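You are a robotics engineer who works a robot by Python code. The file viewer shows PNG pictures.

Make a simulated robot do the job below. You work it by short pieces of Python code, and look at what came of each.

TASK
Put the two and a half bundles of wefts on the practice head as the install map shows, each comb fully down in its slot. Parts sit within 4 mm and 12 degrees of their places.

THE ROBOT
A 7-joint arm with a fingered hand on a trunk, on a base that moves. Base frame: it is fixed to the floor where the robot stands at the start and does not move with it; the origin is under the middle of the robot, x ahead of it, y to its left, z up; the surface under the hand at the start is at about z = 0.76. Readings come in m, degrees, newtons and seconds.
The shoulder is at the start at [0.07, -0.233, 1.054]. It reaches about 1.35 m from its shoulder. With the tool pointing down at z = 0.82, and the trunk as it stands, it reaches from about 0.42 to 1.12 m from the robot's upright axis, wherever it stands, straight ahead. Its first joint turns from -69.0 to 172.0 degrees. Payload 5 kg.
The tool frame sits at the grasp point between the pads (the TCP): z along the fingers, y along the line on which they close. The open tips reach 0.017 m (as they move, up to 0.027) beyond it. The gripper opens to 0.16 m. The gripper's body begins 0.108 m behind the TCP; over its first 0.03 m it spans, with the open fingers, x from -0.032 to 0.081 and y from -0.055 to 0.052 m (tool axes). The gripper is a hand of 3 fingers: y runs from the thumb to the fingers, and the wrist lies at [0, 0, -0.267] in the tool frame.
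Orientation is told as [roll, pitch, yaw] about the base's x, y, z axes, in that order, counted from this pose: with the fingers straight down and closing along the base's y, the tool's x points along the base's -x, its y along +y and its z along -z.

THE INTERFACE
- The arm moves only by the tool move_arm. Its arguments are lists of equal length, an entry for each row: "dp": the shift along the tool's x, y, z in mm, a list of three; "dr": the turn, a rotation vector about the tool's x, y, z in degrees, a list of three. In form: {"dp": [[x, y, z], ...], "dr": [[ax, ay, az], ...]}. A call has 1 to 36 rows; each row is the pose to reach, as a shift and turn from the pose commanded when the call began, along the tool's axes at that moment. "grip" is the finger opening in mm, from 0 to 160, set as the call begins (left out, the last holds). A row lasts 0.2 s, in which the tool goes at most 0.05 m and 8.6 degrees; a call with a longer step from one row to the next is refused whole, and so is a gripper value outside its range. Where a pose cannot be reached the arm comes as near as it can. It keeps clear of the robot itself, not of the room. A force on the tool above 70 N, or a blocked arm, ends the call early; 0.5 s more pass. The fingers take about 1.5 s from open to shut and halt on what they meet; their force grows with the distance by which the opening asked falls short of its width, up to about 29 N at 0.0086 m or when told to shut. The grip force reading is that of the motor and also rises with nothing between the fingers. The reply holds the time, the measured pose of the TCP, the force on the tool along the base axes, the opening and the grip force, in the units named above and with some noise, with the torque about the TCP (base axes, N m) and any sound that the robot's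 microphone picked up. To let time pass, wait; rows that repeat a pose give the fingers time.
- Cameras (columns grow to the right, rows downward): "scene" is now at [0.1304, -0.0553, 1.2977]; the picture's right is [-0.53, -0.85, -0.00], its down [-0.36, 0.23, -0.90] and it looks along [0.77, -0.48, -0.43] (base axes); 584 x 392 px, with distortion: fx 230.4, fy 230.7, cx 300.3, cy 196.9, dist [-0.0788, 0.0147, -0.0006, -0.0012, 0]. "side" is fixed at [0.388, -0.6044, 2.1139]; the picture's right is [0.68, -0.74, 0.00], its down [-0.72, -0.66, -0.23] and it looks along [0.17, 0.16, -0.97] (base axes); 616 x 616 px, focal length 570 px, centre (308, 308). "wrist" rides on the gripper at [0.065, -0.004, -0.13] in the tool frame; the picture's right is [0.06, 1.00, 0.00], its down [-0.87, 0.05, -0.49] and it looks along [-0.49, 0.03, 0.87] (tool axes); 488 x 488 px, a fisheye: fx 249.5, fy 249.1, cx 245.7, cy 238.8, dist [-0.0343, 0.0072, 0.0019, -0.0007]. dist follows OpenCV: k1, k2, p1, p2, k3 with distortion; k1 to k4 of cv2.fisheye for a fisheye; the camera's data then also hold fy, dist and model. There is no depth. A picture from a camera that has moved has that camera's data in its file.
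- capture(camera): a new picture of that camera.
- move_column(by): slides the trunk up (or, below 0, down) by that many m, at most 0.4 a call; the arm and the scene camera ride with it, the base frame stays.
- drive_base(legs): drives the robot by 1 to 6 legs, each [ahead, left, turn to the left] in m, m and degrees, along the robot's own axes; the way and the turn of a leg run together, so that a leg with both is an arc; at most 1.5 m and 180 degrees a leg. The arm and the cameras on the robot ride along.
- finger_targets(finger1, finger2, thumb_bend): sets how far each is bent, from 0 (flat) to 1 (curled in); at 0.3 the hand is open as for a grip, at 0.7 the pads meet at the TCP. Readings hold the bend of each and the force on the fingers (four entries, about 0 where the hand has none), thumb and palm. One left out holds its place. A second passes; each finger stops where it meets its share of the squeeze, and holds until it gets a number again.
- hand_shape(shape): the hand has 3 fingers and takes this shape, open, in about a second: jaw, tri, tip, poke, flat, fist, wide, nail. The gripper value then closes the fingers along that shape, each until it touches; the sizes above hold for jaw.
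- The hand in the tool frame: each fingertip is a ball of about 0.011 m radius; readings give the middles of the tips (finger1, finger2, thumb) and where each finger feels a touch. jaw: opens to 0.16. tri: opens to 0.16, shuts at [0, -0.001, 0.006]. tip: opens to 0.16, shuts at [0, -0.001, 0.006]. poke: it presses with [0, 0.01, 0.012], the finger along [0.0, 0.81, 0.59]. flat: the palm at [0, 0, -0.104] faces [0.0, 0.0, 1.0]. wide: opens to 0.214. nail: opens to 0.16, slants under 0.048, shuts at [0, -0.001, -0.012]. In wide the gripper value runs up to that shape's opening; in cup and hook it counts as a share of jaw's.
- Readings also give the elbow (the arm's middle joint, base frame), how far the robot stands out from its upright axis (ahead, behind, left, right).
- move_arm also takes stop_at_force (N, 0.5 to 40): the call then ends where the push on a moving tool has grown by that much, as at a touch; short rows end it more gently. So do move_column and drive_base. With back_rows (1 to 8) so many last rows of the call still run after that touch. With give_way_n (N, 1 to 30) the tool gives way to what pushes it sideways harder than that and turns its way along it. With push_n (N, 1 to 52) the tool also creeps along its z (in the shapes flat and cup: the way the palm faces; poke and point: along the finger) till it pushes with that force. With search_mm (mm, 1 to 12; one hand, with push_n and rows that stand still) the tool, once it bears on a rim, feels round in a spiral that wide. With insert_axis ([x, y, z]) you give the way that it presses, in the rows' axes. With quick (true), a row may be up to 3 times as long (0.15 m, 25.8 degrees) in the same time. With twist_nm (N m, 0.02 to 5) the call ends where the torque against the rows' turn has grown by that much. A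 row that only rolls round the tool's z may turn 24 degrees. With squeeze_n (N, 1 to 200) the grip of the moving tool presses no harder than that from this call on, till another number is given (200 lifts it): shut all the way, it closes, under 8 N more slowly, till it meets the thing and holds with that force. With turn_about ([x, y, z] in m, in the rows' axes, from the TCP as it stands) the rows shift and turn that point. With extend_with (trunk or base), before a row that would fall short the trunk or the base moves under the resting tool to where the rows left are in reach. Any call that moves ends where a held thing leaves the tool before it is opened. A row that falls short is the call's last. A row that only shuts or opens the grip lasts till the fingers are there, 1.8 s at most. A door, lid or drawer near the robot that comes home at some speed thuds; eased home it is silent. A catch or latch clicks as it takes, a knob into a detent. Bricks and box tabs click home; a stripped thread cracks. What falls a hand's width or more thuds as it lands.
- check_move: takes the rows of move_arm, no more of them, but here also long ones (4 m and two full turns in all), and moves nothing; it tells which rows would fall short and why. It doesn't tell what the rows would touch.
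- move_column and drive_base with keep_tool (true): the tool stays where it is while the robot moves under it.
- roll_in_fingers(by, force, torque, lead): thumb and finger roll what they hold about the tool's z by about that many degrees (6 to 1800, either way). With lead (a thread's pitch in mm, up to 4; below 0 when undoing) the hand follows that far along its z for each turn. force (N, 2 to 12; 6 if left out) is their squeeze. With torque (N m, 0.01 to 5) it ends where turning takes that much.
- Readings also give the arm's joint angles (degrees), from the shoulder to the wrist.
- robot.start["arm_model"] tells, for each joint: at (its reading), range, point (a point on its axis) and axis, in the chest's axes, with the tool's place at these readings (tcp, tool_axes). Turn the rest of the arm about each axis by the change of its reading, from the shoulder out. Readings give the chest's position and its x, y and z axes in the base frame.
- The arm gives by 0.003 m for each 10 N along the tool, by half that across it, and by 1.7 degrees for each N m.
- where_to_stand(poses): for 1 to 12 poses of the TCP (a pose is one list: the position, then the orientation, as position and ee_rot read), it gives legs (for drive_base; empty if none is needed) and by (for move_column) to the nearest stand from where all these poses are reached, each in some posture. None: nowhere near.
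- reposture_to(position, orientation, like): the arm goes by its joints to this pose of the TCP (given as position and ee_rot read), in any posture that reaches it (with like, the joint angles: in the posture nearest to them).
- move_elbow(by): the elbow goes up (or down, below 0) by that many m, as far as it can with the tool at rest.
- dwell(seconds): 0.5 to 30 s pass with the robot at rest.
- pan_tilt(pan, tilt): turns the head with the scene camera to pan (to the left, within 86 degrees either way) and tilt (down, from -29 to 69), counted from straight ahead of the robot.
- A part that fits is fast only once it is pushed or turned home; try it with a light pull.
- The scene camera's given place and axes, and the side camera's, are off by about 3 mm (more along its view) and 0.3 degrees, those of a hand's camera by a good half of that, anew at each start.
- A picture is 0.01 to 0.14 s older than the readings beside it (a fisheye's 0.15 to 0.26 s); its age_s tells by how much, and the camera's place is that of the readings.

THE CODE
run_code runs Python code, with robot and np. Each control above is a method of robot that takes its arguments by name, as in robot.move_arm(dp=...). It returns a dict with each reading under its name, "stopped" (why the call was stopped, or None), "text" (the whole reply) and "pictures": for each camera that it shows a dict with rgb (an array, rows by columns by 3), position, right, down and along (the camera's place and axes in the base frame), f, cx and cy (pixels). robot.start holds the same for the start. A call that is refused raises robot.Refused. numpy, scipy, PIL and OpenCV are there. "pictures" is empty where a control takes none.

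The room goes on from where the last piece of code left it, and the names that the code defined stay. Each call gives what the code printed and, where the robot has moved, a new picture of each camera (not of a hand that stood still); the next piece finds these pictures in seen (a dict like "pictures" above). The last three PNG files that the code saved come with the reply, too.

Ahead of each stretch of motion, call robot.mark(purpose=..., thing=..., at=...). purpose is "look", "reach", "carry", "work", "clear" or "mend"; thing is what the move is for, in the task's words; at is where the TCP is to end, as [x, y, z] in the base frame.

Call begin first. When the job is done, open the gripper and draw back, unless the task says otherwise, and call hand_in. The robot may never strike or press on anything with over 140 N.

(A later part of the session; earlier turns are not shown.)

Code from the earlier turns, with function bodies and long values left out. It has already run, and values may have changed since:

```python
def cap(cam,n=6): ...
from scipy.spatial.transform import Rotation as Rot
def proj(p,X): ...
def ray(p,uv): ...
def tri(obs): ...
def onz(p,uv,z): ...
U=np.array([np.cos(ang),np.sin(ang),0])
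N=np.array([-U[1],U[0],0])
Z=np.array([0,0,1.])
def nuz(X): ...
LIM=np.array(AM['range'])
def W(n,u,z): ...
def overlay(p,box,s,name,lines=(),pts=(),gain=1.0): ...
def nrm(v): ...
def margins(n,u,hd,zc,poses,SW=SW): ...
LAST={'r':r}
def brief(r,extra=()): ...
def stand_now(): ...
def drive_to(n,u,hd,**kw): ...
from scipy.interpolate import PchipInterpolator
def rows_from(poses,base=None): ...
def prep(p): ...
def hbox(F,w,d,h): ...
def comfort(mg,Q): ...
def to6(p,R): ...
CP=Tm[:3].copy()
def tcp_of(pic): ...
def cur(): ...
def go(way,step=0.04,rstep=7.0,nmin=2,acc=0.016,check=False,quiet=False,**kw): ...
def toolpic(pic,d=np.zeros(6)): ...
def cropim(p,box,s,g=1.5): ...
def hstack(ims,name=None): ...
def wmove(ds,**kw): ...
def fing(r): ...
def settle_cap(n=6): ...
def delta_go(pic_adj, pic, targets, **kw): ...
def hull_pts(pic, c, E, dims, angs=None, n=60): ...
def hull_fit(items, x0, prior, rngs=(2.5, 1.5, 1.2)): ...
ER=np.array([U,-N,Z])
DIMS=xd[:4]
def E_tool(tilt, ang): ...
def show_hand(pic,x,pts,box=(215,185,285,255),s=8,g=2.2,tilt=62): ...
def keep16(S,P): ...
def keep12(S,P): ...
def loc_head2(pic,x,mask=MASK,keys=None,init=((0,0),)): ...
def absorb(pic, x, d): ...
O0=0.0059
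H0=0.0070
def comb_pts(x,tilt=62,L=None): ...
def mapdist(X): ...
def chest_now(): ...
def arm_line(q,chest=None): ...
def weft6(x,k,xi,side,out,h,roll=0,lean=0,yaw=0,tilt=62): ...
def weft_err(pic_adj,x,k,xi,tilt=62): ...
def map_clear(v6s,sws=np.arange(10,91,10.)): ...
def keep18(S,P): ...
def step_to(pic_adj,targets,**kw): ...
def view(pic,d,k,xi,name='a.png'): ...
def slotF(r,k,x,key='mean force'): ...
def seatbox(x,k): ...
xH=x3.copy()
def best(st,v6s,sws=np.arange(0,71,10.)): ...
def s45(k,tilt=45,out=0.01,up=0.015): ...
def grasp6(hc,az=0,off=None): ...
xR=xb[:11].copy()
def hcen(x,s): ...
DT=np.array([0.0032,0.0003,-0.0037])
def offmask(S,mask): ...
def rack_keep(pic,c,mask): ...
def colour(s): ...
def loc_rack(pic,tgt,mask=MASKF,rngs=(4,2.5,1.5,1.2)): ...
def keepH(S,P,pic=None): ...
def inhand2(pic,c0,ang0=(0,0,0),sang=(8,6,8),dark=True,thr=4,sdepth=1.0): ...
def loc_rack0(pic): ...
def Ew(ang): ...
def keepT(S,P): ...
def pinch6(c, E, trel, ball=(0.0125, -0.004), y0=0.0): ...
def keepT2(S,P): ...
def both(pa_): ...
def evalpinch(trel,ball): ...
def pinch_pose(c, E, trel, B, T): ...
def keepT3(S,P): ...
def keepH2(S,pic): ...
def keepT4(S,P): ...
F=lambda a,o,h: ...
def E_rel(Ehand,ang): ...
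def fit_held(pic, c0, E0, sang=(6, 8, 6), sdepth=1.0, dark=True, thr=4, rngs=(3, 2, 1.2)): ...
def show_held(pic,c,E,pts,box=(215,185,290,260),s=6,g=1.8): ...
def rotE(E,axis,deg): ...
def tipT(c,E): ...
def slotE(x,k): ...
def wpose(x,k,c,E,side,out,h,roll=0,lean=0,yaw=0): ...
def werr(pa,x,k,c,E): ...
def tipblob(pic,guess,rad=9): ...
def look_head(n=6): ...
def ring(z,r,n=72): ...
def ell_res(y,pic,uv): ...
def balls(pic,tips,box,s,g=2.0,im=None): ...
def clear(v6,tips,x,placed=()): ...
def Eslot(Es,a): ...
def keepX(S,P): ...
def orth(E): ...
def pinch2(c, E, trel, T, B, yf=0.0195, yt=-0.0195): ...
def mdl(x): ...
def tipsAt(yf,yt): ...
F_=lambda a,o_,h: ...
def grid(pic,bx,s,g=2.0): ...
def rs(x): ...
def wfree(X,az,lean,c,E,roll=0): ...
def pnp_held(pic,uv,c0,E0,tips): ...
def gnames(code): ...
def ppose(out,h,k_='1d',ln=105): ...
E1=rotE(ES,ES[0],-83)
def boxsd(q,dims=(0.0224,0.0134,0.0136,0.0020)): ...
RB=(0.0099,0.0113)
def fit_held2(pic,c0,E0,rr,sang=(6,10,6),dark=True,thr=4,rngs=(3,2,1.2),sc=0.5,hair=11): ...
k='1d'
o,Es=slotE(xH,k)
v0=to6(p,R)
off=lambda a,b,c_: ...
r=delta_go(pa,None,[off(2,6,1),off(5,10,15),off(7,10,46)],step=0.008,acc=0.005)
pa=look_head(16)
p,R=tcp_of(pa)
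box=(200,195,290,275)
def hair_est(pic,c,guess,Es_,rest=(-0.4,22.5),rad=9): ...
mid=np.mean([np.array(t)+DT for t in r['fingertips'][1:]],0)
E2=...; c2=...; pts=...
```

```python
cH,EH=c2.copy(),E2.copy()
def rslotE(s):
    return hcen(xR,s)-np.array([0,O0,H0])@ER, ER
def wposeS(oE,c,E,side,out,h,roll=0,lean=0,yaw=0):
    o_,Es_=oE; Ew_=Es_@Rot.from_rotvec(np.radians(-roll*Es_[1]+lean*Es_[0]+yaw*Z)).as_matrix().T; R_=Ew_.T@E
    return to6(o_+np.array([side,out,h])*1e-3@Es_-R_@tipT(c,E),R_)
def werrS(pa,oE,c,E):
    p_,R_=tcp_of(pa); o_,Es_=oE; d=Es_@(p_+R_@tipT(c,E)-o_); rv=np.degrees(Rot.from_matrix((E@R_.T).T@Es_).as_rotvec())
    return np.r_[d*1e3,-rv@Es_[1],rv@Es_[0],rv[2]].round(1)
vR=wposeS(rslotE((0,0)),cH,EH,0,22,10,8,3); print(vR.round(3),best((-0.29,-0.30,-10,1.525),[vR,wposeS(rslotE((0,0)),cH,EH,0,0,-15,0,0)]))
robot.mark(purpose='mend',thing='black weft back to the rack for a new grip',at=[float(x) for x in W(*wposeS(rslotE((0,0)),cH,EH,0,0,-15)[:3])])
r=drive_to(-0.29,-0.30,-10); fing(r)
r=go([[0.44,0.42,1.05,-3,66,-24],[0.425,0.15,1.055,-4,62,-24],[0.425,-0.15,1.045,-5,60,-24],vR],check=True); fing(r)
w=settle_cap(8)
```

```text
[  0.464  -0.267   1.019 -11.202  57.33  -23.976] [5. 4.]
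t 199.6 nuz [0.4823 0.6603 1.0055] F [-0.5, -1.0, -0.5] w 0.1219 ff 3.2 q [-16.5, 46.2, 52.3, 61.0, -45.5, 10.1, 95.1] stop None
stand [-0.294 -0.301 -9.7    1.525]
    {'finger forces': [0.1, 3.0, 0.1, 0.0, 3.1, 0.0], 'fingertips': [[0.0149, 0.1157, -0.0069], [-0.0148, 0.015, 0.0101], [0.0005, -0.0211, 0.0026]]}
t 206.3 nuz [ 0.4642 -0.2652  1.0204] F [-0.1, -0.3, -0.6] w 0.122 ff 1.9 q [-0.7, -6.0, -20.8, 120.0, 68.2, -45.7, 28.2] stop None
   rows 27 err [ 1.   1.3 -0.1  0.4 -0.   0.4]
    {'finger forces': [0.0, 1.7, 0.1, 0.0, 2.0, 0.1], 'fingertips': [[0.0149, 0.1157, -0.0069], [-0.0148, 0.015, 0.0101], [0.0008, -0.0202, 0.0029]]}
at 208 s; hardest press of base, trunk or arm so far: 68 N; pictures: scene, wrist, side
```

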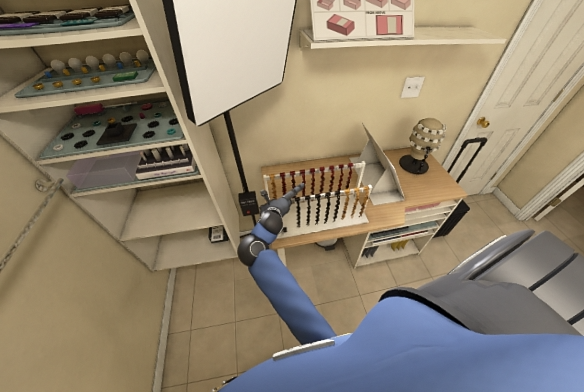

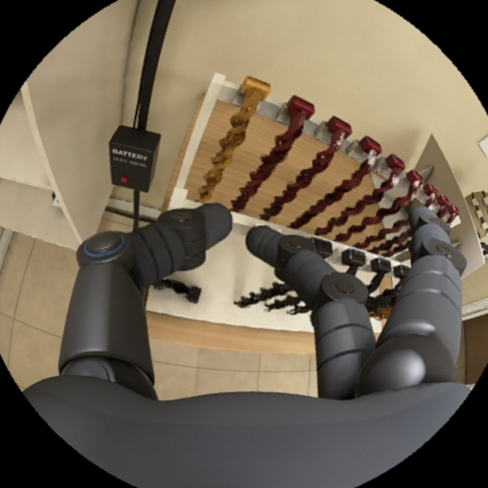

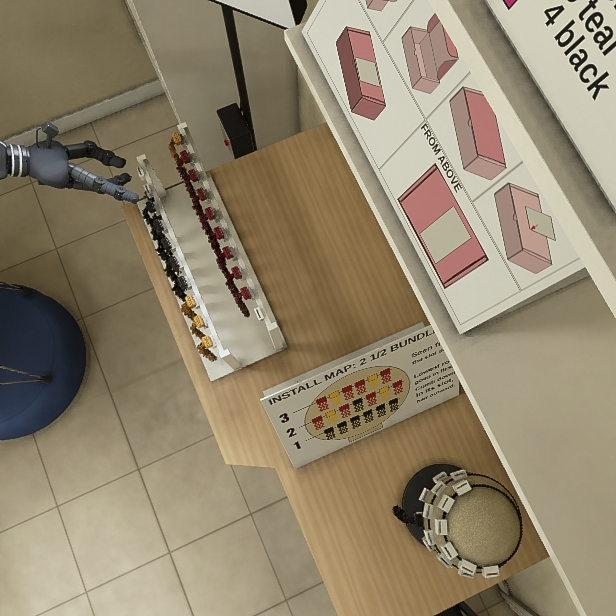

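```python
w=cap('wrist',12); sd=cap('side',12); sc=cap('scene',12)
hstack([cropim(w,(120,245,260,340),5,1.5),cropim(sd,(110,140,210,235),5,1.5)],'a.png'); cropim(sc,(240,170,330,260),6,1.4).save('b.png')
```

```text
at 210 s; hardest press of base, trunk or arm so far: 68 N; pictures: a.png, b.png
```

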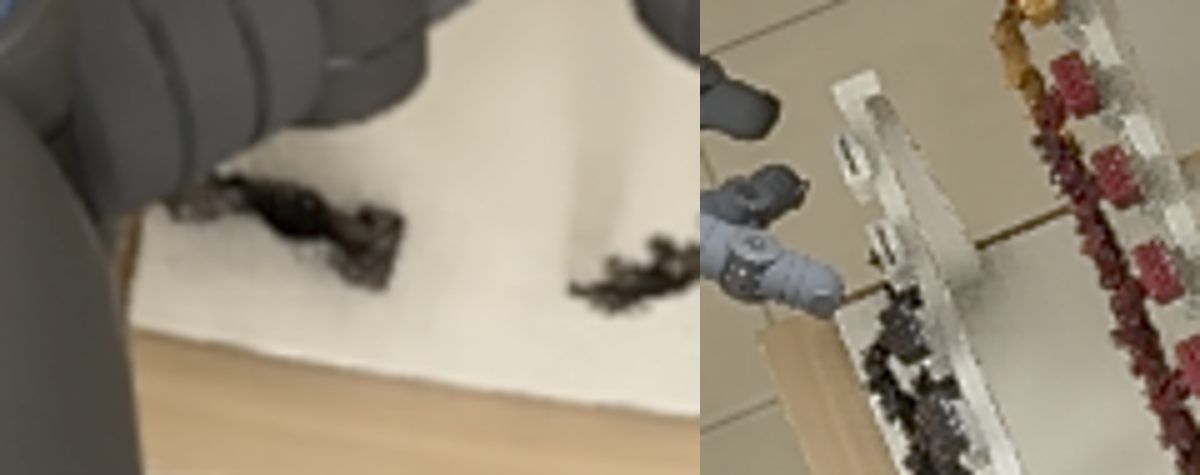

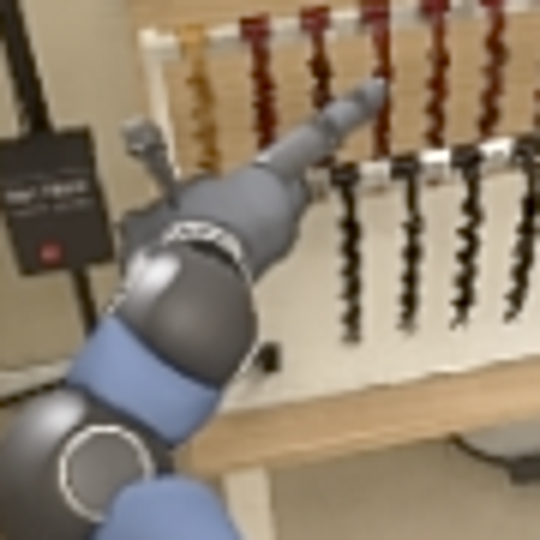

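```python
pa,hc,x,sv,pts,n_=loc_rack(w,(0,2)); print(x.round(1),sv,n_)
for nm,uv,z in [('hdr near end',(194,302),0.777),('hdr far end',(197,287),0.777),('root',(188,291),0.78),('hair',(178,286),0.775),('hair',(165,281),0.775),('hair',(155,284),0.772),('plate FL',(146,310),0.768),('plate F',(260,328),0.768),('table F',(150,338),0.76),('table F',(300,356),0.76),('F2 tip',(235,303),0.80)]:
    print(nm,nuz(np.ravel(onz(pa,uv,z))).round(3))
print('scene hdr',nuz(np.ravel(onz(sc,(284,229.3),0.777))).round(3), nuz(np.ravel(tri([(pa,(195,294.5)),(sc,(284,229.3))])[0] if isinstance(tri([(pa,(195,294.5)),(sc,(284,229.3))]),tuple) else tri([(pa,(195,294.5)),(sc,(284,229.3))]))).round(3))
grid(w,(145,270,215,312),14,1.3).save('a.png')
```

```text
[ 0.1 -0.2  1.4  0.   0.5 -0.1  0.   0.   0. ] 0.6158601890912838 6
hdr near end [ 0.459 -0.245  0.777]
hdr far end [ 0.483 -0.244  0.777]
root [ 0.473 -0.257  0.78 ]
hair [ 0.479 -0.272  0.775]
hair [ 0.482 -0.293  0.775]
hair [ 0.475 -0.307  0.772]
plate FL [ 0.434 -0.313  0.768]
plate F [ 0.435 -0.131  0.768]
table F [ 0.394 -0.301  0.76 ]
table F [ 0.389 -0.043  0.76 ]
F2 tip [ 0.464 -0.189  0.8  ]
scene hdr [ 0.484 -0.246  0.777] [ 0.465 -0.249  0.803]
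at 210 s; hardest press of base, trunk or arm so far: 68 N; pictures: a.png
```

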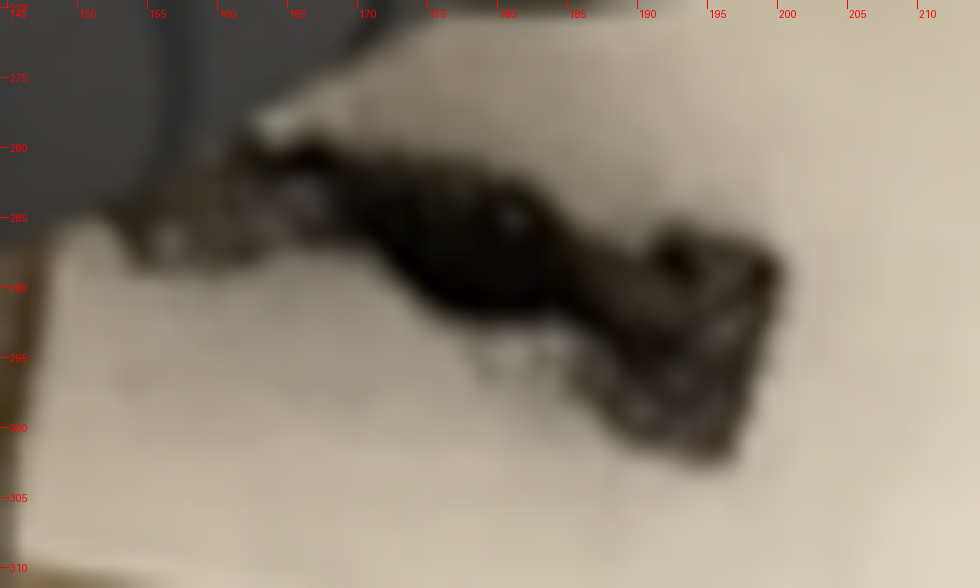

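```python
t_=tri([(pa,(134,158)),(sc,(248,204)),(sd,(235,128))]); print('battery',nuz(np.ravel(t_[0] if isinstance(t_,tuple) else t_)).round(3))
for z in (0.3,0.5,0.76): print(z,'pole',nuz(np.ravel(onz(sc,(262,255),z))).round(2),nuz(np.ravel(onz(sc,(256,232),z))).round(2))
cF=W(0.471,-0.245,0.775); EF=np.array([-N,Z,U])
def pinchR(c,E,trel,T,B,f,t):
    f=np.array(f); t=np.array(t); R_=E.T@E_tool(trel,[0,0,0]); a=nrm(R_@(f-t)); b=nrm((np.array(B)-np.array(T))@E); ax=np.cross(a,b)
    R_=Rot.from_rotvec(nrm(ax)*np.arcsin(np.linalg.norm(ax))).as_matrix()@R_
    return c+np.array(T)*1e-3@E-R_@(t+DT),R_
SWs=np.arange(-20,91,10.)
for f_,t_ in [((-0.015,0.0,-0.001),(0,-0.041,0.011)),((-0.015,0.007,0.0015),(0,-0.034,0.008))]:
  for trel in (80,90,100):
    p_,R_=pinchR(cF,EF,trel,(-22,5,0),(21,4.5,0),f_,t_); print(trel,'tcp',nuz(p_).round(3),'z',nuz(R_[:,2]).round(2),'x',nuz(R_[:,0]).round(2),'cam',nuz(p_+R_@CP).round(3),'w@0.2',nuz(p_-R_[:,2]*0.2).round(3))
    for st in [stand_now(),(-0.294,-0.301,-9.7,1.3),(-0.3,-0.6,-10,1.525),(-0.3,-0.6,-10,1.3)]:
        Q,mg,_,_=margins(*st,[(p_,R_)],SWs); cm=comfort(mg,Q)[0]; print('    ',np.round(st,2),cm.round(),Q[0,cm.argmax()].round())
```

```text
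battery [ 0.75  -0.43   0.709]
0.3 pole [ 0.63 -0.4   0.3 ] [ 0.82 -0.43  0.3 ]
0.5 pole [ 0.52 -0.39  0.5 ] [ 0.69 -0.41  0.5 ]
0.76 pole [ 0.37 -0.37  0.76] [ 0.51 -0.39  0.76]
80 tcp [ 0.453 -0.235  0.774] z [ 0.28 -0.21 -0.94] x [ 0.33  0.94 -0.11] cam [ 0.442 -0.147  0.89 ] w@0.2 [ 0.398 -0.193  0.961]
     [-0.29 -0.3  -9.7   1.52] [-7.  1.  8. 13. 13. 15. 18. 21. 25. 30. 35. 40.] [ 46.  49. -80.  98. -44. -34. -67.]
     [-0.29 -0.3  -9.7   1.3 ] [-77. -83. -68. -54. -42. -32. -22. -14.  -5.   3.  12.  20.] [ 68.  55. -85. 115. -64. -28. -44.]
     [ -0.3   -0.6  -10.     1.52] [-29. -17. -11.  -5.  -1.   4.   9.  14.  20.  25.  31.  37.] [ 13.  63. -38.  93. -47. -21. -95.]
     [ -0.3  -0.6 -10.    1.3] [-92. -76. -62. -50. -39. -29. -19. -11.  -2.   6.  14.  23.] [ 24.  76. -38. 110. -61. -16. -75.]
90 tcp [ 0.453 -0.234  0.776] z [ 0.28 -0.04 -0.96] x [0.33 0.94 0.05] cam [ 0.442 -0.168  0.905] w@0.2 [ 0.398 -0.225  0.968]
     [-0.29 -0.3  -9.7   1.52] [-6. -0.  0.  2.  8.  9. 10. 12. 16. 20. 24. 29.] [ 52.  44. -86.  97. -55. -41. -58.]
     [-0.29 -0.3  -9.7   1.3 ] [-57. -71. -87. -76. -61. -49. -37. -27. -18.  -9.  -1.   8.] [ 72.  48. -89. 114. -76. -31. -35.]
     [ -0.3   -0.6  -10.     1.52] [ 2. -3.  4.  3.  4.  7. 10. 14. 19. 23. 28. 34.] [ 19.  62. -45.  95. -50. -32. -91.]
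     [ -0.3  -0.6 -10.    1.3] [-73. -89. -76. -61. -49. -38. -28. -18. -10.  -1.   7.  15.] [ 40.  75. -53. 112. -69. -25. -69.]
100 tcp [ 0.453 -0.234  0.778] z [ 0.28  0.12 -0.95] x [0.33 0.92 0.21] cam [ 0.442 -0.191  0.917] w@0.2 [ 0.398 -0.258  0.968]
     [-0.29 -0.3  -9.7   1.52] [ -7.  -4.  -7. -10.  -8.  -9.  -6.  -2.   2.   6.  11.  16.] [ 57.  38. -91.  94. -68. -45. -48.]
     [-0.29 -0.3  -9.7   1.3 ] [-45. -56. -70. -84. -82. -67. -54. -42. -32. -22. -13.  -5.] [ 74.  42. -91. 111. -89. -32. -27.]
     [ -0.3   -0.6  -10.     1.52] [ 1.  5.  2. -3.  6. 11. 12. 14. 16. 20. 24. 28.] [ 27.  61. -54.  96. -56. -43. -85.]
     [ -0.3  -0.6 -10.    1.3] [-52. -66. -81. -80. -64. -51. -39. -29. -20. -11.  -2.   6.] [ 52.  71. -66. 113. -78. -32. -62.]
80 tcp [ 0.46  -0.237  0.777] z [ 0.16 -0.2  -0.97] x [ 0.34  0.93 -0.13] cam [ 0.465 -0.152  0.896] w@0.2 [ 0.428 -0.198  0.971]
     [-0.29 -0.3  -9.7   1.52] [-28. -29. -17. -10.  -5.  -0.   4.   9.  15.  20.  26.  32.] [ 51.  47. -82.  94. -52. -27. -63.]
     [-0.29 -0.3  -9.7   1.3 ] [-79. -90. -74. -61. -49. -38. -28. -19. -10.  -1.   7.  15.] [ 71.  53. -86. 110. -69. -19. -43.]
     [ -0.3   -0.6  -10.     1.52] [-78. -51. -31. -20. -12.  -6.  -0.   5.  11.  17.  23.  29.] [ 24.  62. -47.  89. -55. -17. -90.]
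     [ -0.3  -0.6 -10.    1.3] [-87. -86. -72. -59. -47. -37. -27. -18.  -9.  -1.   7.  16.] [ 42.  75. -54. 106. -68. -10. -73.]
90 tcp [ 0.46  -0.236  0.779] z [ 0.16 -0.02 -0.99] x [0.34 0.94 0.03] cam [ 0.465 -0.173  0.91 ] w@0.2 [ 0.428 -0.232  0.976]
     [-0.29 -0.3  -9.7   1.52] [-17. -27. -60. -30. -18. -11.  -5.   0.   5.  11.  16.  22.] [ 56.  42. -87.  92. -62. -33. -55.]
     [-0.29 -0.3  -9.7   1.3 ] [-63. -76. -92. -79. -65. -52. -41. -31. -21. -12.  -4.   5.] [ 74.  46. -89. 109. -79. -22. -36.]
     [ -0.3   -0.6  -10.     1.52] [-23. -42. -40. -22. -14.  -8.  -2.   3.   8.  13.  19.  25.] [ 30.  61. -55.  91. -59. -28. -85.]
     [ -0.3  -0.6 -10.    1.3] [-69. -84. -87. -71. -58. -46. -35. -26. -17.  -8.   0.   9.] [ 53.  72. -65. 107. -75. -19. -67.]
100 tcp [ 0.46  -0.236  0.78 ] z [ 0.16  0.15 -0.98] x [0.34 0.92 0.19] cam [ 0.465 -0.197  0.921] w@0.2 [ 0.428 -0.266  0.976]
     [-0.29 -0.3  -9.7   1.52] [-14. -23. -35. -61. -59. -34. -21. -13.  -6.  -1.   5.  11.] [ 59.  36. -91.  89. -73. -36. -47.]
     [-0.29 -0.3  -9.7   1.3 ] [-51. -63. -76. -91. -82. -68. -55. -44. -33. -24. -15.  -6.] [ 76.  40. -91. 106. -90. -24. -30.]
     [ -0.3   -0.6  -10.     1.52] [ -7. -12. -19. -46. -19. -12.  -6.  -2.   3.   8.  13.  18.] [ 37.  58. -62.  91. -66. -37. -78.]
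     [ -0.3  -0.6 -10.    1.3] [-53. -65. -80. -89. -73. -59. -47. -36. -26. -17.  -9.  -0.] [ 61.  67. -73. 108. -84. -26. -60.]
at 210 s; hardest press of base, trunk or arm so far: 68 N; pictures: none, as the robot has not moved
```

```python
from scipy.spatial.transform import Slerp, RotationSpline
def planR(way,start,step=0.04,rstep=7.0,nmin=2,acc=0.016):
    Pz=[start]+list(way); ps=np.array([a[0] for a in Pz]); Rs=Rot.from_matrix(np.array([a[1] for a in Pz]))
    dd=lambda ps,Rs:np.maximum(np.linalg.norm(np.diff(ps,axis=0),axis=1),np.degrees((Rs[:-1].inv()*Rs[1:]).magnitude())*step/rstep)
    s=np.r_[0,np.cumsum(np.maximum(dd(ps,Rs),1e-5))]; ss=np.linspace(0,s[-1],400)
    q=Rs.as_quat()
    for i in range(1,len(q)): q[i]*=np.sign(q[i]@q[i-1])
    F=PchipInterpolator(s,np.c_[ps,q]); V=F(ss); a=np.r_[0,np.cumsum(dd(V[:,:3],Rot.from_quat(V[:,3:])))]
    for n in range(nmin,200):
        kk=np.arange(n); v=np.minimum(step,acc*0.6*np.minimum(kk+0.7,n-kk-0.3)**1.15)
        if v.sum()>=a[-1]: break
    V=F(np.interp(np.cumsum(v)/v.sum()*a[-1],a,ss)); return [(x_[:3],Rot.from_quat(x_[3:]).as_matrix()) for x_ in V]
def goR(way,base=None,check=False,step=0.04,nmin=2,acc=0.016,**kw):
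    base=base or cur(); dp,dr=rows_from(planR(way,base,step,7.0,nmin,acc),base)
    if check:
        c_=robot.check_move(dp=dp,dr=dr)
        if 'would fall short' in c_: print('CHECK:',c_['text']); raise RuntimeError('would fall short')
    r=robot.move_arm(dp=dp,dr=dr,**kw); LAST['r']=r; brief(r); return r
HS=[((0.015,0.006,0.001),.011),((0.015,0.028,-0.018),.013),((0.015,0.052,-0.05),.018),((0,-0.045,0.01),.012),((0,-0.057,-0.017),.014),((0,-0.078,-0.055),.021),((0,-0.055,-0.09),.022),((-0.015,0.116,-0.007),.011),((-0.015,0.1,-0.04),.014),((-0.015,0.075,-0.075),.02),((0,0,-0.125),.055),((0,0,-0.16),.05),((0,0,-0.2),.042),((0,0,-0.267),.055),((0.065,0,-0.135),.026)]
OBS={'bar':([0.483,-0.313,0.955],[0.512,0.173,0.98]),'hdrs':([0.465,-0.193,0.96],[0.49,0.15,0.99]),'post':([0.482,-0.315,0.76],[0.508,-0.295,0.98]),'hair':([0.45,-0.195,0.79],[0.475,0.15,0.97]),'bhair':([0.555,-0.285,0.85],[0.585,0.15,1.03]),'table':([0.394,-0.32,0.7],[0.97,0.37,0.76])}
def hclear(p_,R_,HS=HS):
    X=nuz(np.array([p_+R_@np.array(a) for a,_ in HS])); rad=np.array([b for _,b in HS]); out={}
    for nm,(lo,hi) in OBS.items():
        d=np.linalg.norm(np.maximum(np.maximum(np.array(lo)-X,X-np.array(hi)),0),axis=1)-rad; out[nm]=(round(d.min()*1e3),int(d.argmin()))
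    return out
pG,RG=pinchR(cF,EF,88,(-24,5.5,0),(21,5.5,0),(0.015,0.002,0.001),(0,-0.043,0.010)); print(nuz(pG).round(3),nuz(RG[:,2]).round(2))
p0,R0=cur(); Rm=lambda s:Slerp([0,1],Rot.from_matrix([R0,RG]))(s).as_matrix()
way=[(W(0.41,-0.262,1.0),Rm(0.15)),(W(0.385,-0.255,0.93),Rm(0.6)),(pG-RG[:,2]*0.06-N*0.012,RG)]
Pz=planR(way,(p0,R0))
for a in Pz+[(pG,RG)]: print(nuz(a[0]).round(3),hclear(*a))
dp,dr=rows_from(Pz+[(pG,RG)],(p0,R0)); print(robot.check_move(dp=dp,dr=dr)['text'])
Q,mg,_,_=margins(*stand_now(),Pz[::3]+[(pG,RG)],SWs); print(comfort(mg,Q).round())
```

```text
[ 0.455 -0.262  0.779] [ 0.19 -0.   -0.98]
[ 0.461 -0.265  1.018] {'bar': (11, 3), 'hdrs': (49, 7), 'post': (11, 3), 'hair': (67, 7), 'bhair': (74, 0), 'table': (226, 3)}
[ 0.45  -0.265  1.015] {'bar': (17, 3), 'hdrs': (49, 7), 'post': (16, 3), 'hair': (63, 7), 'bhair': (84, 0), 'table': (224, 3)}
[ 0.433 -0.264  1.01 ] {'bar': (29, 3), 'hdrs': (59, 7), 'post': (28, 3), 'hair': (63, 7), 'bhair': (101, 3), 'table': (222, 3)}
[ 0.414 -0.263  1.003] {'bar': (42, 3), 'hdrs': (70, 0), 'post': (41, 3), 'hair': (70, 0), 'bhair': (115, 3), 'table': (217, 3)}
[ 0.407 -0.261  0.996] {'bar': (46, 3), 'hdrs': (69, 0), 'post': (45, 3), 'hair': (67, 0), 'bhair': (119, 3), 'table': (212, 3)}
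[ 0.402 -0.26   0.988] {'bar': (47, 3), 'hdrs': (70, 0), 'post': (46, 3), 'hair': (64, 0), 'bhair': (120, 3), 'table': (207, 3)}
[ 0.397 -0.259  0.981] {'bar': (48, 3), 'hdrs': (71, 0), 'post': (47, 3), 'hair': (62, 0), 'bhair': (120, 3), 'table': (202, 3)}
[ 0.394 -0.258  0.973] {'bar': (48, 3), 'hdrs': (73, 0), 'post': (47, 3), 'hair': (61, 0), 'bhair': (120, 3), 'table': (196, 3)}
[ 0.391 -0.257  0.965] {'bar': (48, 3), 'hdrs': (75, 0), 'post': (47, 3), 'hair': (62, 0), 'bhair': (120, 3), 'table': (191, 3)}
[ 0.388 -0.256  0.957] {'bar': (47, 3), 'hdrs': (77, 0), 'post': (47, 3), 'hair': (63, 0), 'bhair': (119, 3), 'table': (184, 3)}
[ 0.386 -0.255  0.948] {'bar': (47, 3), 'hdrs': (79, 0), 'post': (47, 3), 'hair': (65, 0), 'bhair': (118, 3), 'table': (177, 3)}
[ 0.385 -0.255  0.939] {'bar': (43, 5), 'hdrs': (81, 0), 'post': (42, 5), 'hair': (66, 0), 'bhair': (114, 5), 'table': (168, 3)}
[ 0.385 -0.255  0.929] {'bar': (35, 5), 'hdrs': (81, 3), 'post': (34, 5), 'hair': (67, 0), 'bhair': (106, 5), 'table': (159, 3)}
[ 0.387 -0.255  0.917] {'bar': (26, 5), 'hdrs': (80, 4), 'post': (25, 5), 'hair': (65, 3), 'bhair': (98, 5), 'table': (148, 3)}
[ 0.39  -0.256  0.906] {'bar': (17, 5), 'hdrs': (75, 4), 'post': (17, 5), 'hair': (60, 3), 'bhair': (89, 5), 'table': (136, 3)}
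[ 0.396 -0.256  0.894] {'bar': (8, 5), 'hdrs': (65, 5), 'post': (12, 5), 'hair': (55, 3), 'bhair': (80, 5), 'table': (124, 0)}
[ 0.402 -0.257  0.881] {'bar': (-1, 5), 'hdrs': (55, 5), 'post': (11, 5), 'hair': (51, 3), 'bhair': (71, 5), 'table': (110, 0)}
[ 0.41  -0.258  0.869] {'bar': (-4, 5), 'hdrs': (48, 5), 'post': (16, 5), 'hair': (43, 5), 'bhair': (61, 5), 'table': (97, 0)}
[ 0.419 -0.259  0.856] {'bar': (7, 5), 'hdrs': (42, 6), 'post': (25, 5), 'hair': (34, 5), 'bhair': (52, 5), 'table': (83, 0)}
[ 0.426 -0.26   0.846] {'bar': (3, 6), 'hdrs': (36, 6), 'post': (29, 6), 'hair': (28, 5), 'bhair': (45, 5), 'table': (73, 0)}
[ 0.43  -0.261  0.84 ] {'bar': (2, 6), 'hdrs': (34, 6), 'post': (27, 10), 'hair': (24, 10), 'bhair': (41, 5), 'table': (67, 0)}
[ 0.432 -0.261  0.838] {'bar': (3, 6), 'hdrs': (33, 10), 'post': (26, 10), 'hair': (23, 10), 'bhair': (40, 5), 'table': (64, 0)}
[ 0.455 -0.262  0.779] {'bar': (11, 11), 'hdrs': (32, 11), 'post': (6, 10), 'hair': (13, 10), 'bhair': (17, 5), 'table': (5, 0)}
would fall short: row 4, 5, 6, 7, 8, 9, 10, 11, 12, 13, 14, 15, 16, 17, 18, 19, 20, 21, 22, 23 (row 4: the arm would meet the robot's body; short by 0.004 m and 1.0 degrees; another posture of the arm reaches the last pose; with extend_with the robot looks for a place from which the rows are in reach)
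fingertips at the last pose, as now bent (base frame): [[0.426, 0.126, 0.766], [0.524, 0.079, 0.771], [0.535, 0.048, 0.782]]
[[-10.  -3.   5.   3.  -5. -12. -19. -27. -35. -44. -55. -59.]
 [-10.  -3.  -6. -14. -22. -30. -39. -48. -58. -70. -73. -58.]
 [-12. -11. -19. -28. -37. -47. -57. -69. -82. -72. -58. -45.]
 [-12. -21. -30. -40. -51. -62. -75. -88. -71. -57. -44. -33.]
 [-21. -31. -41. -52. -65. -79. -84. -67. -53. -41. -30. -20.]
 [-28. -39. -51. -65. -83. -77. -59. -45. -33. -23. -14.  -5.]
 [-33. -46. -63. -88. -64. -46. -33. -23. -14.  -6.   2.   9.]
 [-34. -50. -73. -68. -46. -32. -21. -13.  -5.   2.   8.  15.]
 [-11. -18. -33. -28. -16. -10.  -5.   0.   5.  10.  16.  21.]]
at 210 s; hardest press of base, trunk or arm so far: 68 N; pictures: scene, wrist, side
```

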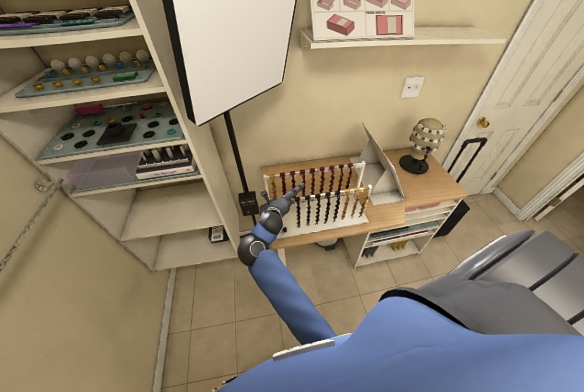

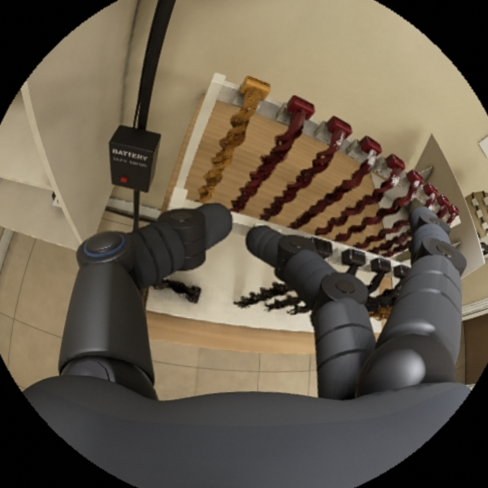

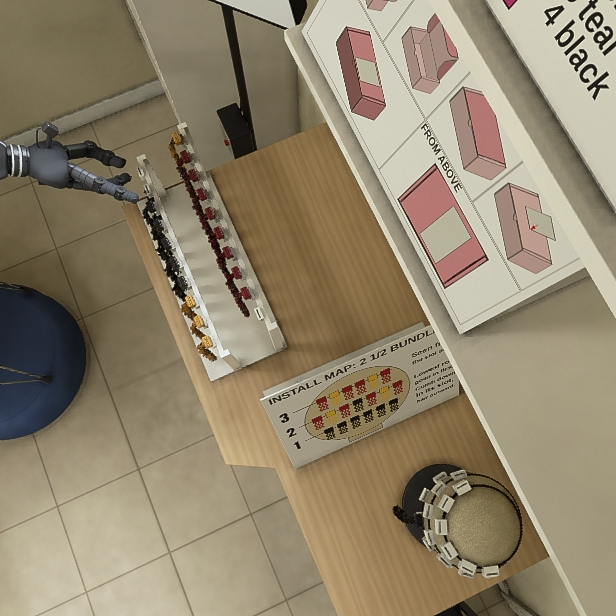

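```python
print(LIM.tolist())
pG1,RG1=pinchR(cF,EF,88,(-24,5.5,0),(21,5.5,0),(0.015,0.0,-0.001),(0,-0.044,0.011))
pG2,RG2=pinchR(cF,EF,90,(-24,5.5,0),(21,5.5,0),(-0.015,0.0,-0.001),(0,-0.044,0.011))
import itertools
for nm,(pG,RG) in (('f1',(pG1,RG1)),('f2',(pG2,RG2))):
    Rm=lambda s:Slerp([0,1],Rot.from_matrix([R0,RG]))(s).as_matrix()
    ps=[(W(0.40,-0.26,1.0),R0),(W(0.38,-0.255,0.92),Rm(0.3)),(W(0.38,-0.255,0.87),Rm(0.65)),(pG-RG[:,2]*0.04-N*0.025,RG),(pG,RG)]
    res_=[]
    for st in itertools.product((-0.36,-0.25,-0.1),(-0.75,-0.6,-0.45,-0.3,-0.15,0.0,0.15),(-40,-10,20),(1.545,1.4)):
        Q,mg,_,_=margins(*st,ps,SWs); cm=comfort(mg,Q); res_.append((cm.max(1).min(),st,cm.max(1).round(),SWs[cm.argmax(1)]))
    res_.sort(key=lambda a:-a[0])
    for a in res_[:7]: print(nm,a[1:])
```

```text
[[-66.0, 170.0], [-23.0, 147.0], [-147.0, 147.0], [2.0, 144.0], [-84.0, 84.0], [-115.0, 115.0], [-172.0, 172.0]]
f1 ((-0.36, -0.75, -10, 1.545), array([27., 25., 33., 30., 33.]), array([50., 50., 90., 90., 90.]))
f1 ((-0.25, -0.75, -40, 1.545), array([27., 23., 32., 29., 33.]), array([40., 30., 90., 90., 90.]))
f1 ((-0.36, -0.75, -40, 1.545), array([37., 23., 33., 30., 33.]), array([70., 50., 90., 90., 90.]))
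f1 ((-0.36, -0.6, -10, 1.545), array([22., 20., 21., 28., 32.]), array([90., 30., 90., 90., 90.]))
f1 ((-0.36, -0.6, -40, 1.545), array([28., 19., 23., 28., 32.]), array([40., 20., 90., 90., 90.]))
f1 ((-0.25, -0.75, -10, 1.545), array([19., 22., 28., 30., 33.]), array([50., 70., 90., 90., 90.]))
f1 ((-0.25, -0.6, -40, 1.545), array([23., 21., 18., 28., 31.]), array([80., 20., 90., 90., 90.]))
f2 ((-0.36, -0.75, -10, 1.545), array([27., 27., 39., 30., 33.]), array([50., 50., 90., 90., 90.]))
f2 ((-0.36, -0.75, -40, 1.545), array([37., 26., 38., 31., 33.]), array([70., 50., 90., 90., 90.]))
f2 ((-0.25, -0.75, -40, 1.545), array([27., 25., 38., 30., 33.]), array([40., 50., 90., 90., 90.]))
f2 ((-0.36, -0.75, -40, 1.4), array([27., 23., 22., 21., 24.]), array([50., 90., 90., 90., 90.]))
f2 ((-0.25, -0.6, -40, 1.545), array([23., 20., 29., 30., 33.]), array([80., 20., 90., 90., 90.]))
f2 ((-0.36, -0.6, -40, 1.545), array([28., 19., 31., 30., 33.]), array([40., 20., 90., 90., 90.]))
f2 ((-0.36, -0.6, -10, 1.545), array([22., 19., 31., 30., 33.]), array([90., 30., 90., 90., 90.]))
at 210 s; hardest press of base, trunk or arm so far: 68 N; pictures: none, as the robot has not moved
```

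```python
for nm,uv in [('shelf FR',(239,258)),('shelf FL',(156,272)),('wall',(172,275)),('wall2',(160,385)),('foot',(272,295))]: print(nm,nuz(np.ravel(onz(sc,uv,0))).round(2))
def circ(n,u,rad=0.28):
    a=np.linspace(0,2*np.pi,41); P_=np.array([W(n+rad*np.cos(t),u+rad*np.sin(t),0) for t in a]); return [(P_[i],P_[i+1]) for i in range(40)]
overlay(sd,(0,0,400,500),1.3,'a.png',circ(-0.34,-0.63))
for nm,(pG,RG) in (('f1',(pG1,RG1)),('f2',(pG2,RG2))):
    Rm=lambda s:Slerp([0,1],Rot.from_matrix([R0,RG]))(s).as_matrix()
    ps=[(p0,R0),(W(0.40,-0.26,1.0),R0),(W(0.38,-0.255,0.92),Rm(0.3)),(W(0.38,-0.255,0.87),Rm(0.65)),(pG-RG[:,2]*0.04-N*0.025,RG),(pG,RG)]
    Q,mg,_,_=margins(-0.34,-0.66,-15,1.525,ps,SWs); print(SWs); print(comfort(mg,Q).round()); print(nuz(RG[:,2]).round(2),hclear(pG,RG))
```

```text
shelf FR [ 0.8  -0.62  0.  ]
shelf FL [ 0.8  -1.29  0.  ]
wall [ 0.75 -1.15  0.  ]
wall2 [ 0.02 -1.13  0.  ]
foot [ 0.45 -0.38  0.  ]
[-20. -10.   0.  10.  20.  30.  40.  50.  60.  70.  80.  90.]
[[ -6.  -1.   4.  11.  18.  26.  26.  26.  26.  26.  26.  26.]
 [-11.  -5.   1.   8.  14.  21.  21.  21.  21.  21.  21.  21.]
 [-10.  -4.   3.  10.  16.  19.  18.  17.  16.  15.   4.  -3.]
 [ -3.   2.   7.   5.   2.   4.   8.  10.  12.  15.  19.  23.]
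 [-17. -29. -26. -16. -10.  -4.   0.   5.  10.  16.  21.  27.]
 [  6.   0.   1.   7.   9.   9.  11.  14.  17.  21.  26.  30.]]
[ 0.25  0.01 -0.97] {'bar': (23, 11), 'hdrs': (41, 11), 'post': (12, 10), 'hair': (18, 10), 'bhair': (22, 5), 'table': (3, 0)}
[-20. -10.   0.  10.  20.  30.  40.  50.  60.  70.  80.  90.]
[[ -6.  -1.   4.  11.  18.  26.  26.  26.  26.  26.  26.  26.]
 [-11.  -5.   1.   8.  14.  21.  21.  21.  21.  21.  21.  21.]
 [-10.  -4.   2.   9.  15.  19.  19.  19.  19.  14.   2.  -7.]
 [ -3.   1.   3.   3.  -0.  11.  15.  17.  20.  23.  27.  32.]
 [-27. -54. -25. -15.  -9.  -4.   1.   6.  12.  17.  23.  29.]
 [  3.  -2.   4.   7.   7.   8.  11.  14.  18.  22.  27.  32.]]
[ 0.25 -0.04 -0.97] {'bar': (25, 11), 'hdrs': (19, 11), 'post': (18, 5), 'hair': (-15, 14), 'bhair': (24, 5), 'table': (4, 0)}
at 210 s; hardest press of base, trunk or arm so far: 68 N; pictures: a.png
```

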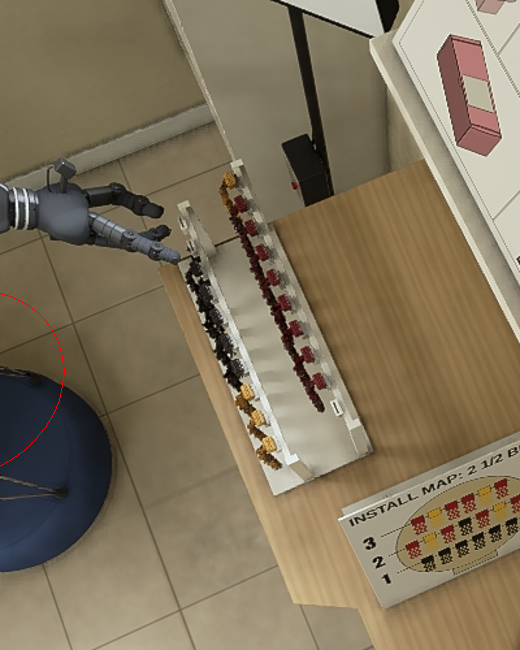

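```python
pG,RG=pG1,RG1
robot.mark(purpose='mend',thing='black weft fallen on the rack plate',at=[float(x) for x in pG])
r=wmove([-N*0.008,-N*0.018],squeeze_n=200)
r=drive_to(-0.32,-0.65,-15,keep_tool=True)
r=robot.finger_targets(finger1=0.74,finger2=0.1,thumb_bend=0.535); LAST['r']=r; fing(r); print(r['bend'])
p0,R0=cur(); Rm=lambda s:Slerp([0,1],Rot.from_matrix([R0,RG]))(s).as_matrix()
pPre=pG-RG[:,2]*0.045-N*0.012
way=[(W(0.395,-0.26,0.98),Rm(0.1)),(W(0.38,-0.258,0.91),Rm(0.4)),(W(0.39,-0.258,0.86),Rm(0.75)),(pPre,RG)]
Pz=planR(way,(p0,R0))
print([min(v_[0] for v_ in hclear(*a).values()) for a in Pz])
dp,dr=rows_from(Pz+[(pG,RG)],(p0,R0)); print(robot.check_move(dp=dp,dr=dr)['text'])
```

```text
t 210.9 nuz [ 0.4469 -0.2657  1.0205] F [-0.6, 1.1, -0.1] w 0.1207 ff 0.0 q [-2.4, -6.5, -21.5, 121.7, 68.9, -44.7, 27.3] stop None
t 218.1 nuz [ 0.4486 -0.2646  1.021 ] F [-0.7, 0.8, 0.7] w 0.1207 ff 0.0 q [-11.5, 17.2, 11.0, 123.3, -1.9, -59.2, 89.4] stop None
stand [ -0.317  -0.645 -14.7     1.526]
    {'finger forces': [0.1, 0.1, 0.0, 0.0, 0.0, 0.0], 'fingertips': [[0.0154, 0.0111, 0.0068], [-0.0153, 0.1112, -0.0051], [0.0005, -0.0464, 0.0044]]}
[0.7, 0.13, 0.53]
[24, 33, 54, 63, 64, 64, 62, 61, 58, 55, 52, 44, 37, 29, 23, 19, 17, 18, 23, 20, 19, 20]
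every row is in reach
fingertips at the last pose, as now bent (base frame): [[0.506, 0.056, 0.766], [0.45, 0.147, 0.756], [0.555, 0.031, 0.783]]
at 220 s; hardest press of base, trunk or arm so far: 68 N; pictures: scene, wrist, side
```

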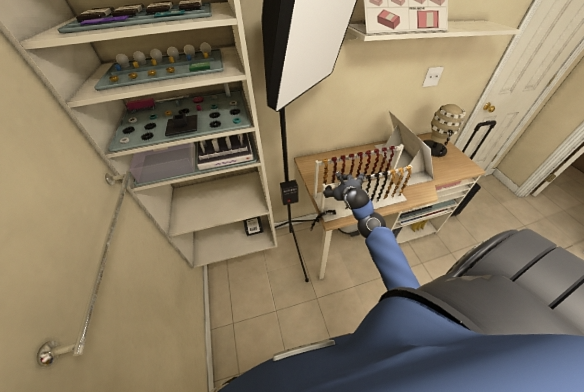

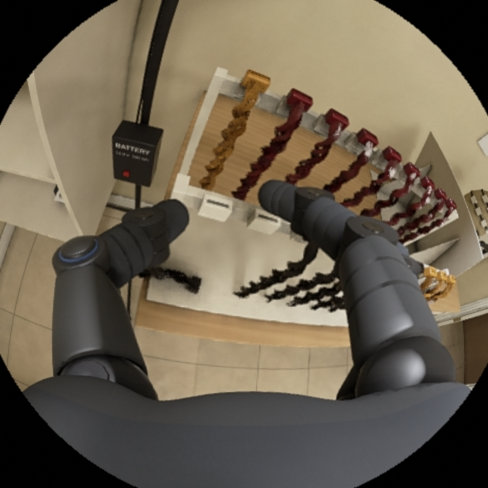

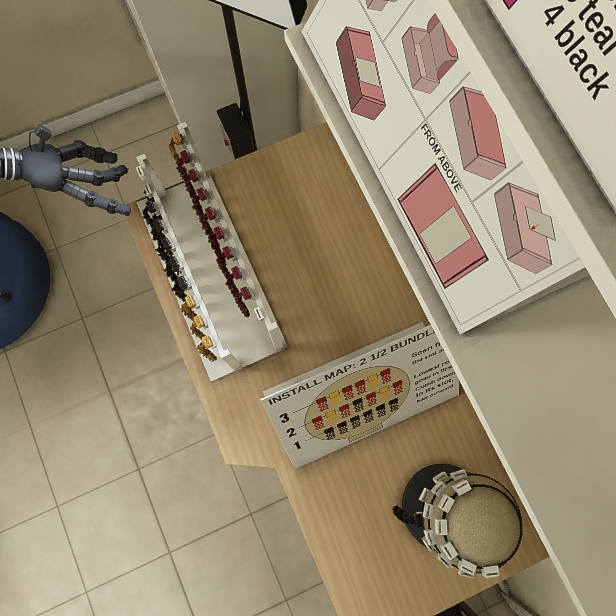

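```python
r=robot.finger_targets(finger1=0.78,thumb_bend=0.495); LAST['r']=r; fing(r); print(r['bend'])
f_,t_=np.array(r['fingertips'][0]),np.array(r['fingertips'][2]); print(np.linalg.norm(f_-t_))
pG,RG=pinchR(cF,EF,88,(-26,5.5,0),(21,5.5,0),f_,t_); print(nuz(RG[:,2]).round(2),hclear(pG,RG))
p0,R0=cur(); Rm=lambda s:Slerp([0,1],Rot.from_matrix([R0,RG]))(s).as_matrix()
pPre=pG-RG[:,2]*0.04-N*0.012
way=[(W(0.395,-0.26,0.98),Rm(0.1)),(W(0.375,-0.258,0.91),Rm(0.4)),(W(0.385,-0.258,0.86),Rm(0.75)),(pPre,RG)]
Pz=planR(way,(p0,R0)); print([min(v_[0] for v_ in hclear(*a).values()) for a in Pz])
dp,dr=rows_from(Pz+[(pG,RG)],(p0,R0)); print(robot.check_move(dp=dp,dr=dr)['text'])
```

```text
{'finger forces': [0.0, 0.1, 0.1, 0.0, 0.0, 0.1], 'fingertips': [[0.0154, -0.006, -0.0061], [-0.0143, 0.1152, -0.0075], [0.0008, -0.0538, 0.0053]]}
[0.78, 0.1, 0.49]
0.051263632333263316
[ 0.22 -0.   -0.97] {'bar': (26, 11), 'hdrs': (45, 11), 'post': (14, 10), 'hair': (20, 10), 'bhair': (26, 5), 'table': (-3, 0)}
[24, 33, 53, 64, 66, 67, 67, 66, 63, 60, 57, 49, 41, 33, 26, 21, 18, 17, 22, 27, 28, 27]
every row is in reach
fingertips at the last pose, as now bent (base frame): [[0.51, 0.051, 0.776], [0.438, 0.152, 0.754], [0.557, 0.031, 0.777]]
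at 221 s; hardest press of base, trunk or arm so far: 68 N; pictures: scene, wrist, side
```

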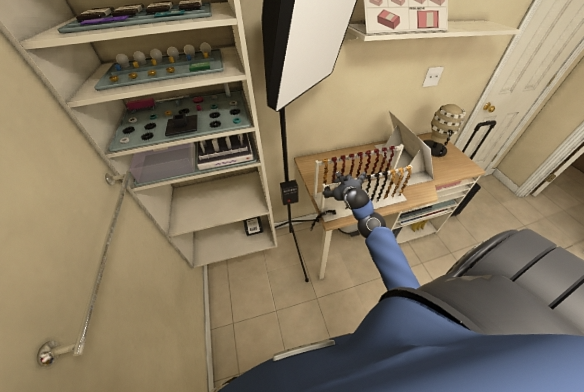

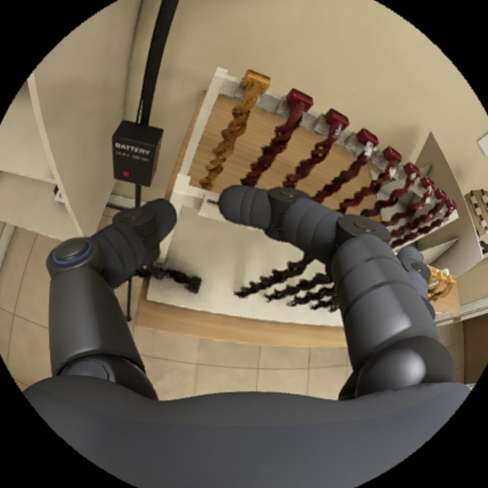

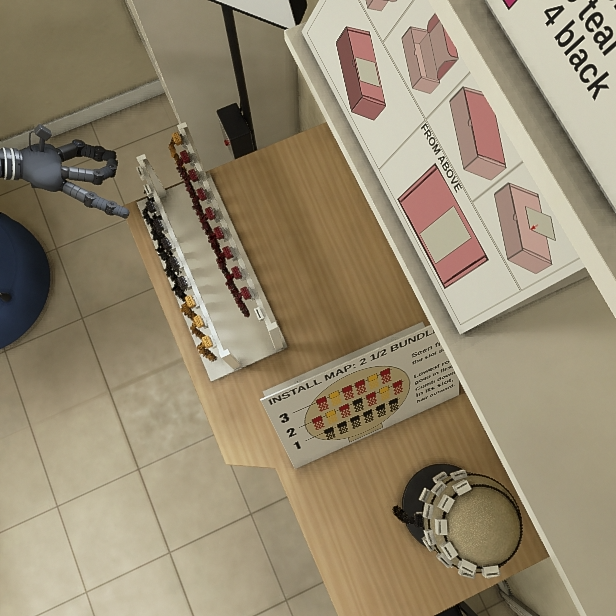

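```python
r=goR(way); fing(r)
w=settle_cap(12); pF1=w
F_=lambda a,o_,h:cF+np.array([a,o_,h+0.0063])@EF
uv=proj(w,cF)[0].astype(int); box=(uv[0]-45,uv[1]-40,uv[0]+45,uv[1]+50)
hstack([grid(w,box,8,1.5),overlay(w,box,6,None,hbox(F_,0.0217,0.0122,0.0126),gain=1.5)],'a.png')
```

```text
t 226.2 nuz [ 0.428  -0.2645  0.8094] F [0.4, -0.4, 1.2] w 0.0366 ff 0.0 q [8.8, 7.0, 10.1, 95.2, 68.3, -96.1, 127.5] stop None
    {'finger forces': [0.1, 0.1, 0.1, 0.0, 0.0, 0.0], 'fingertips': [[0.0151, -0.0067, -0.0069], [-0.0143, 0.1152, -0.0075], [0.0008, -0.0538, 0.0053]]}
at 226 s; hardest press of base, trunk or arm so far: 68 N; pictures: scene, wrist, side, a.png
```

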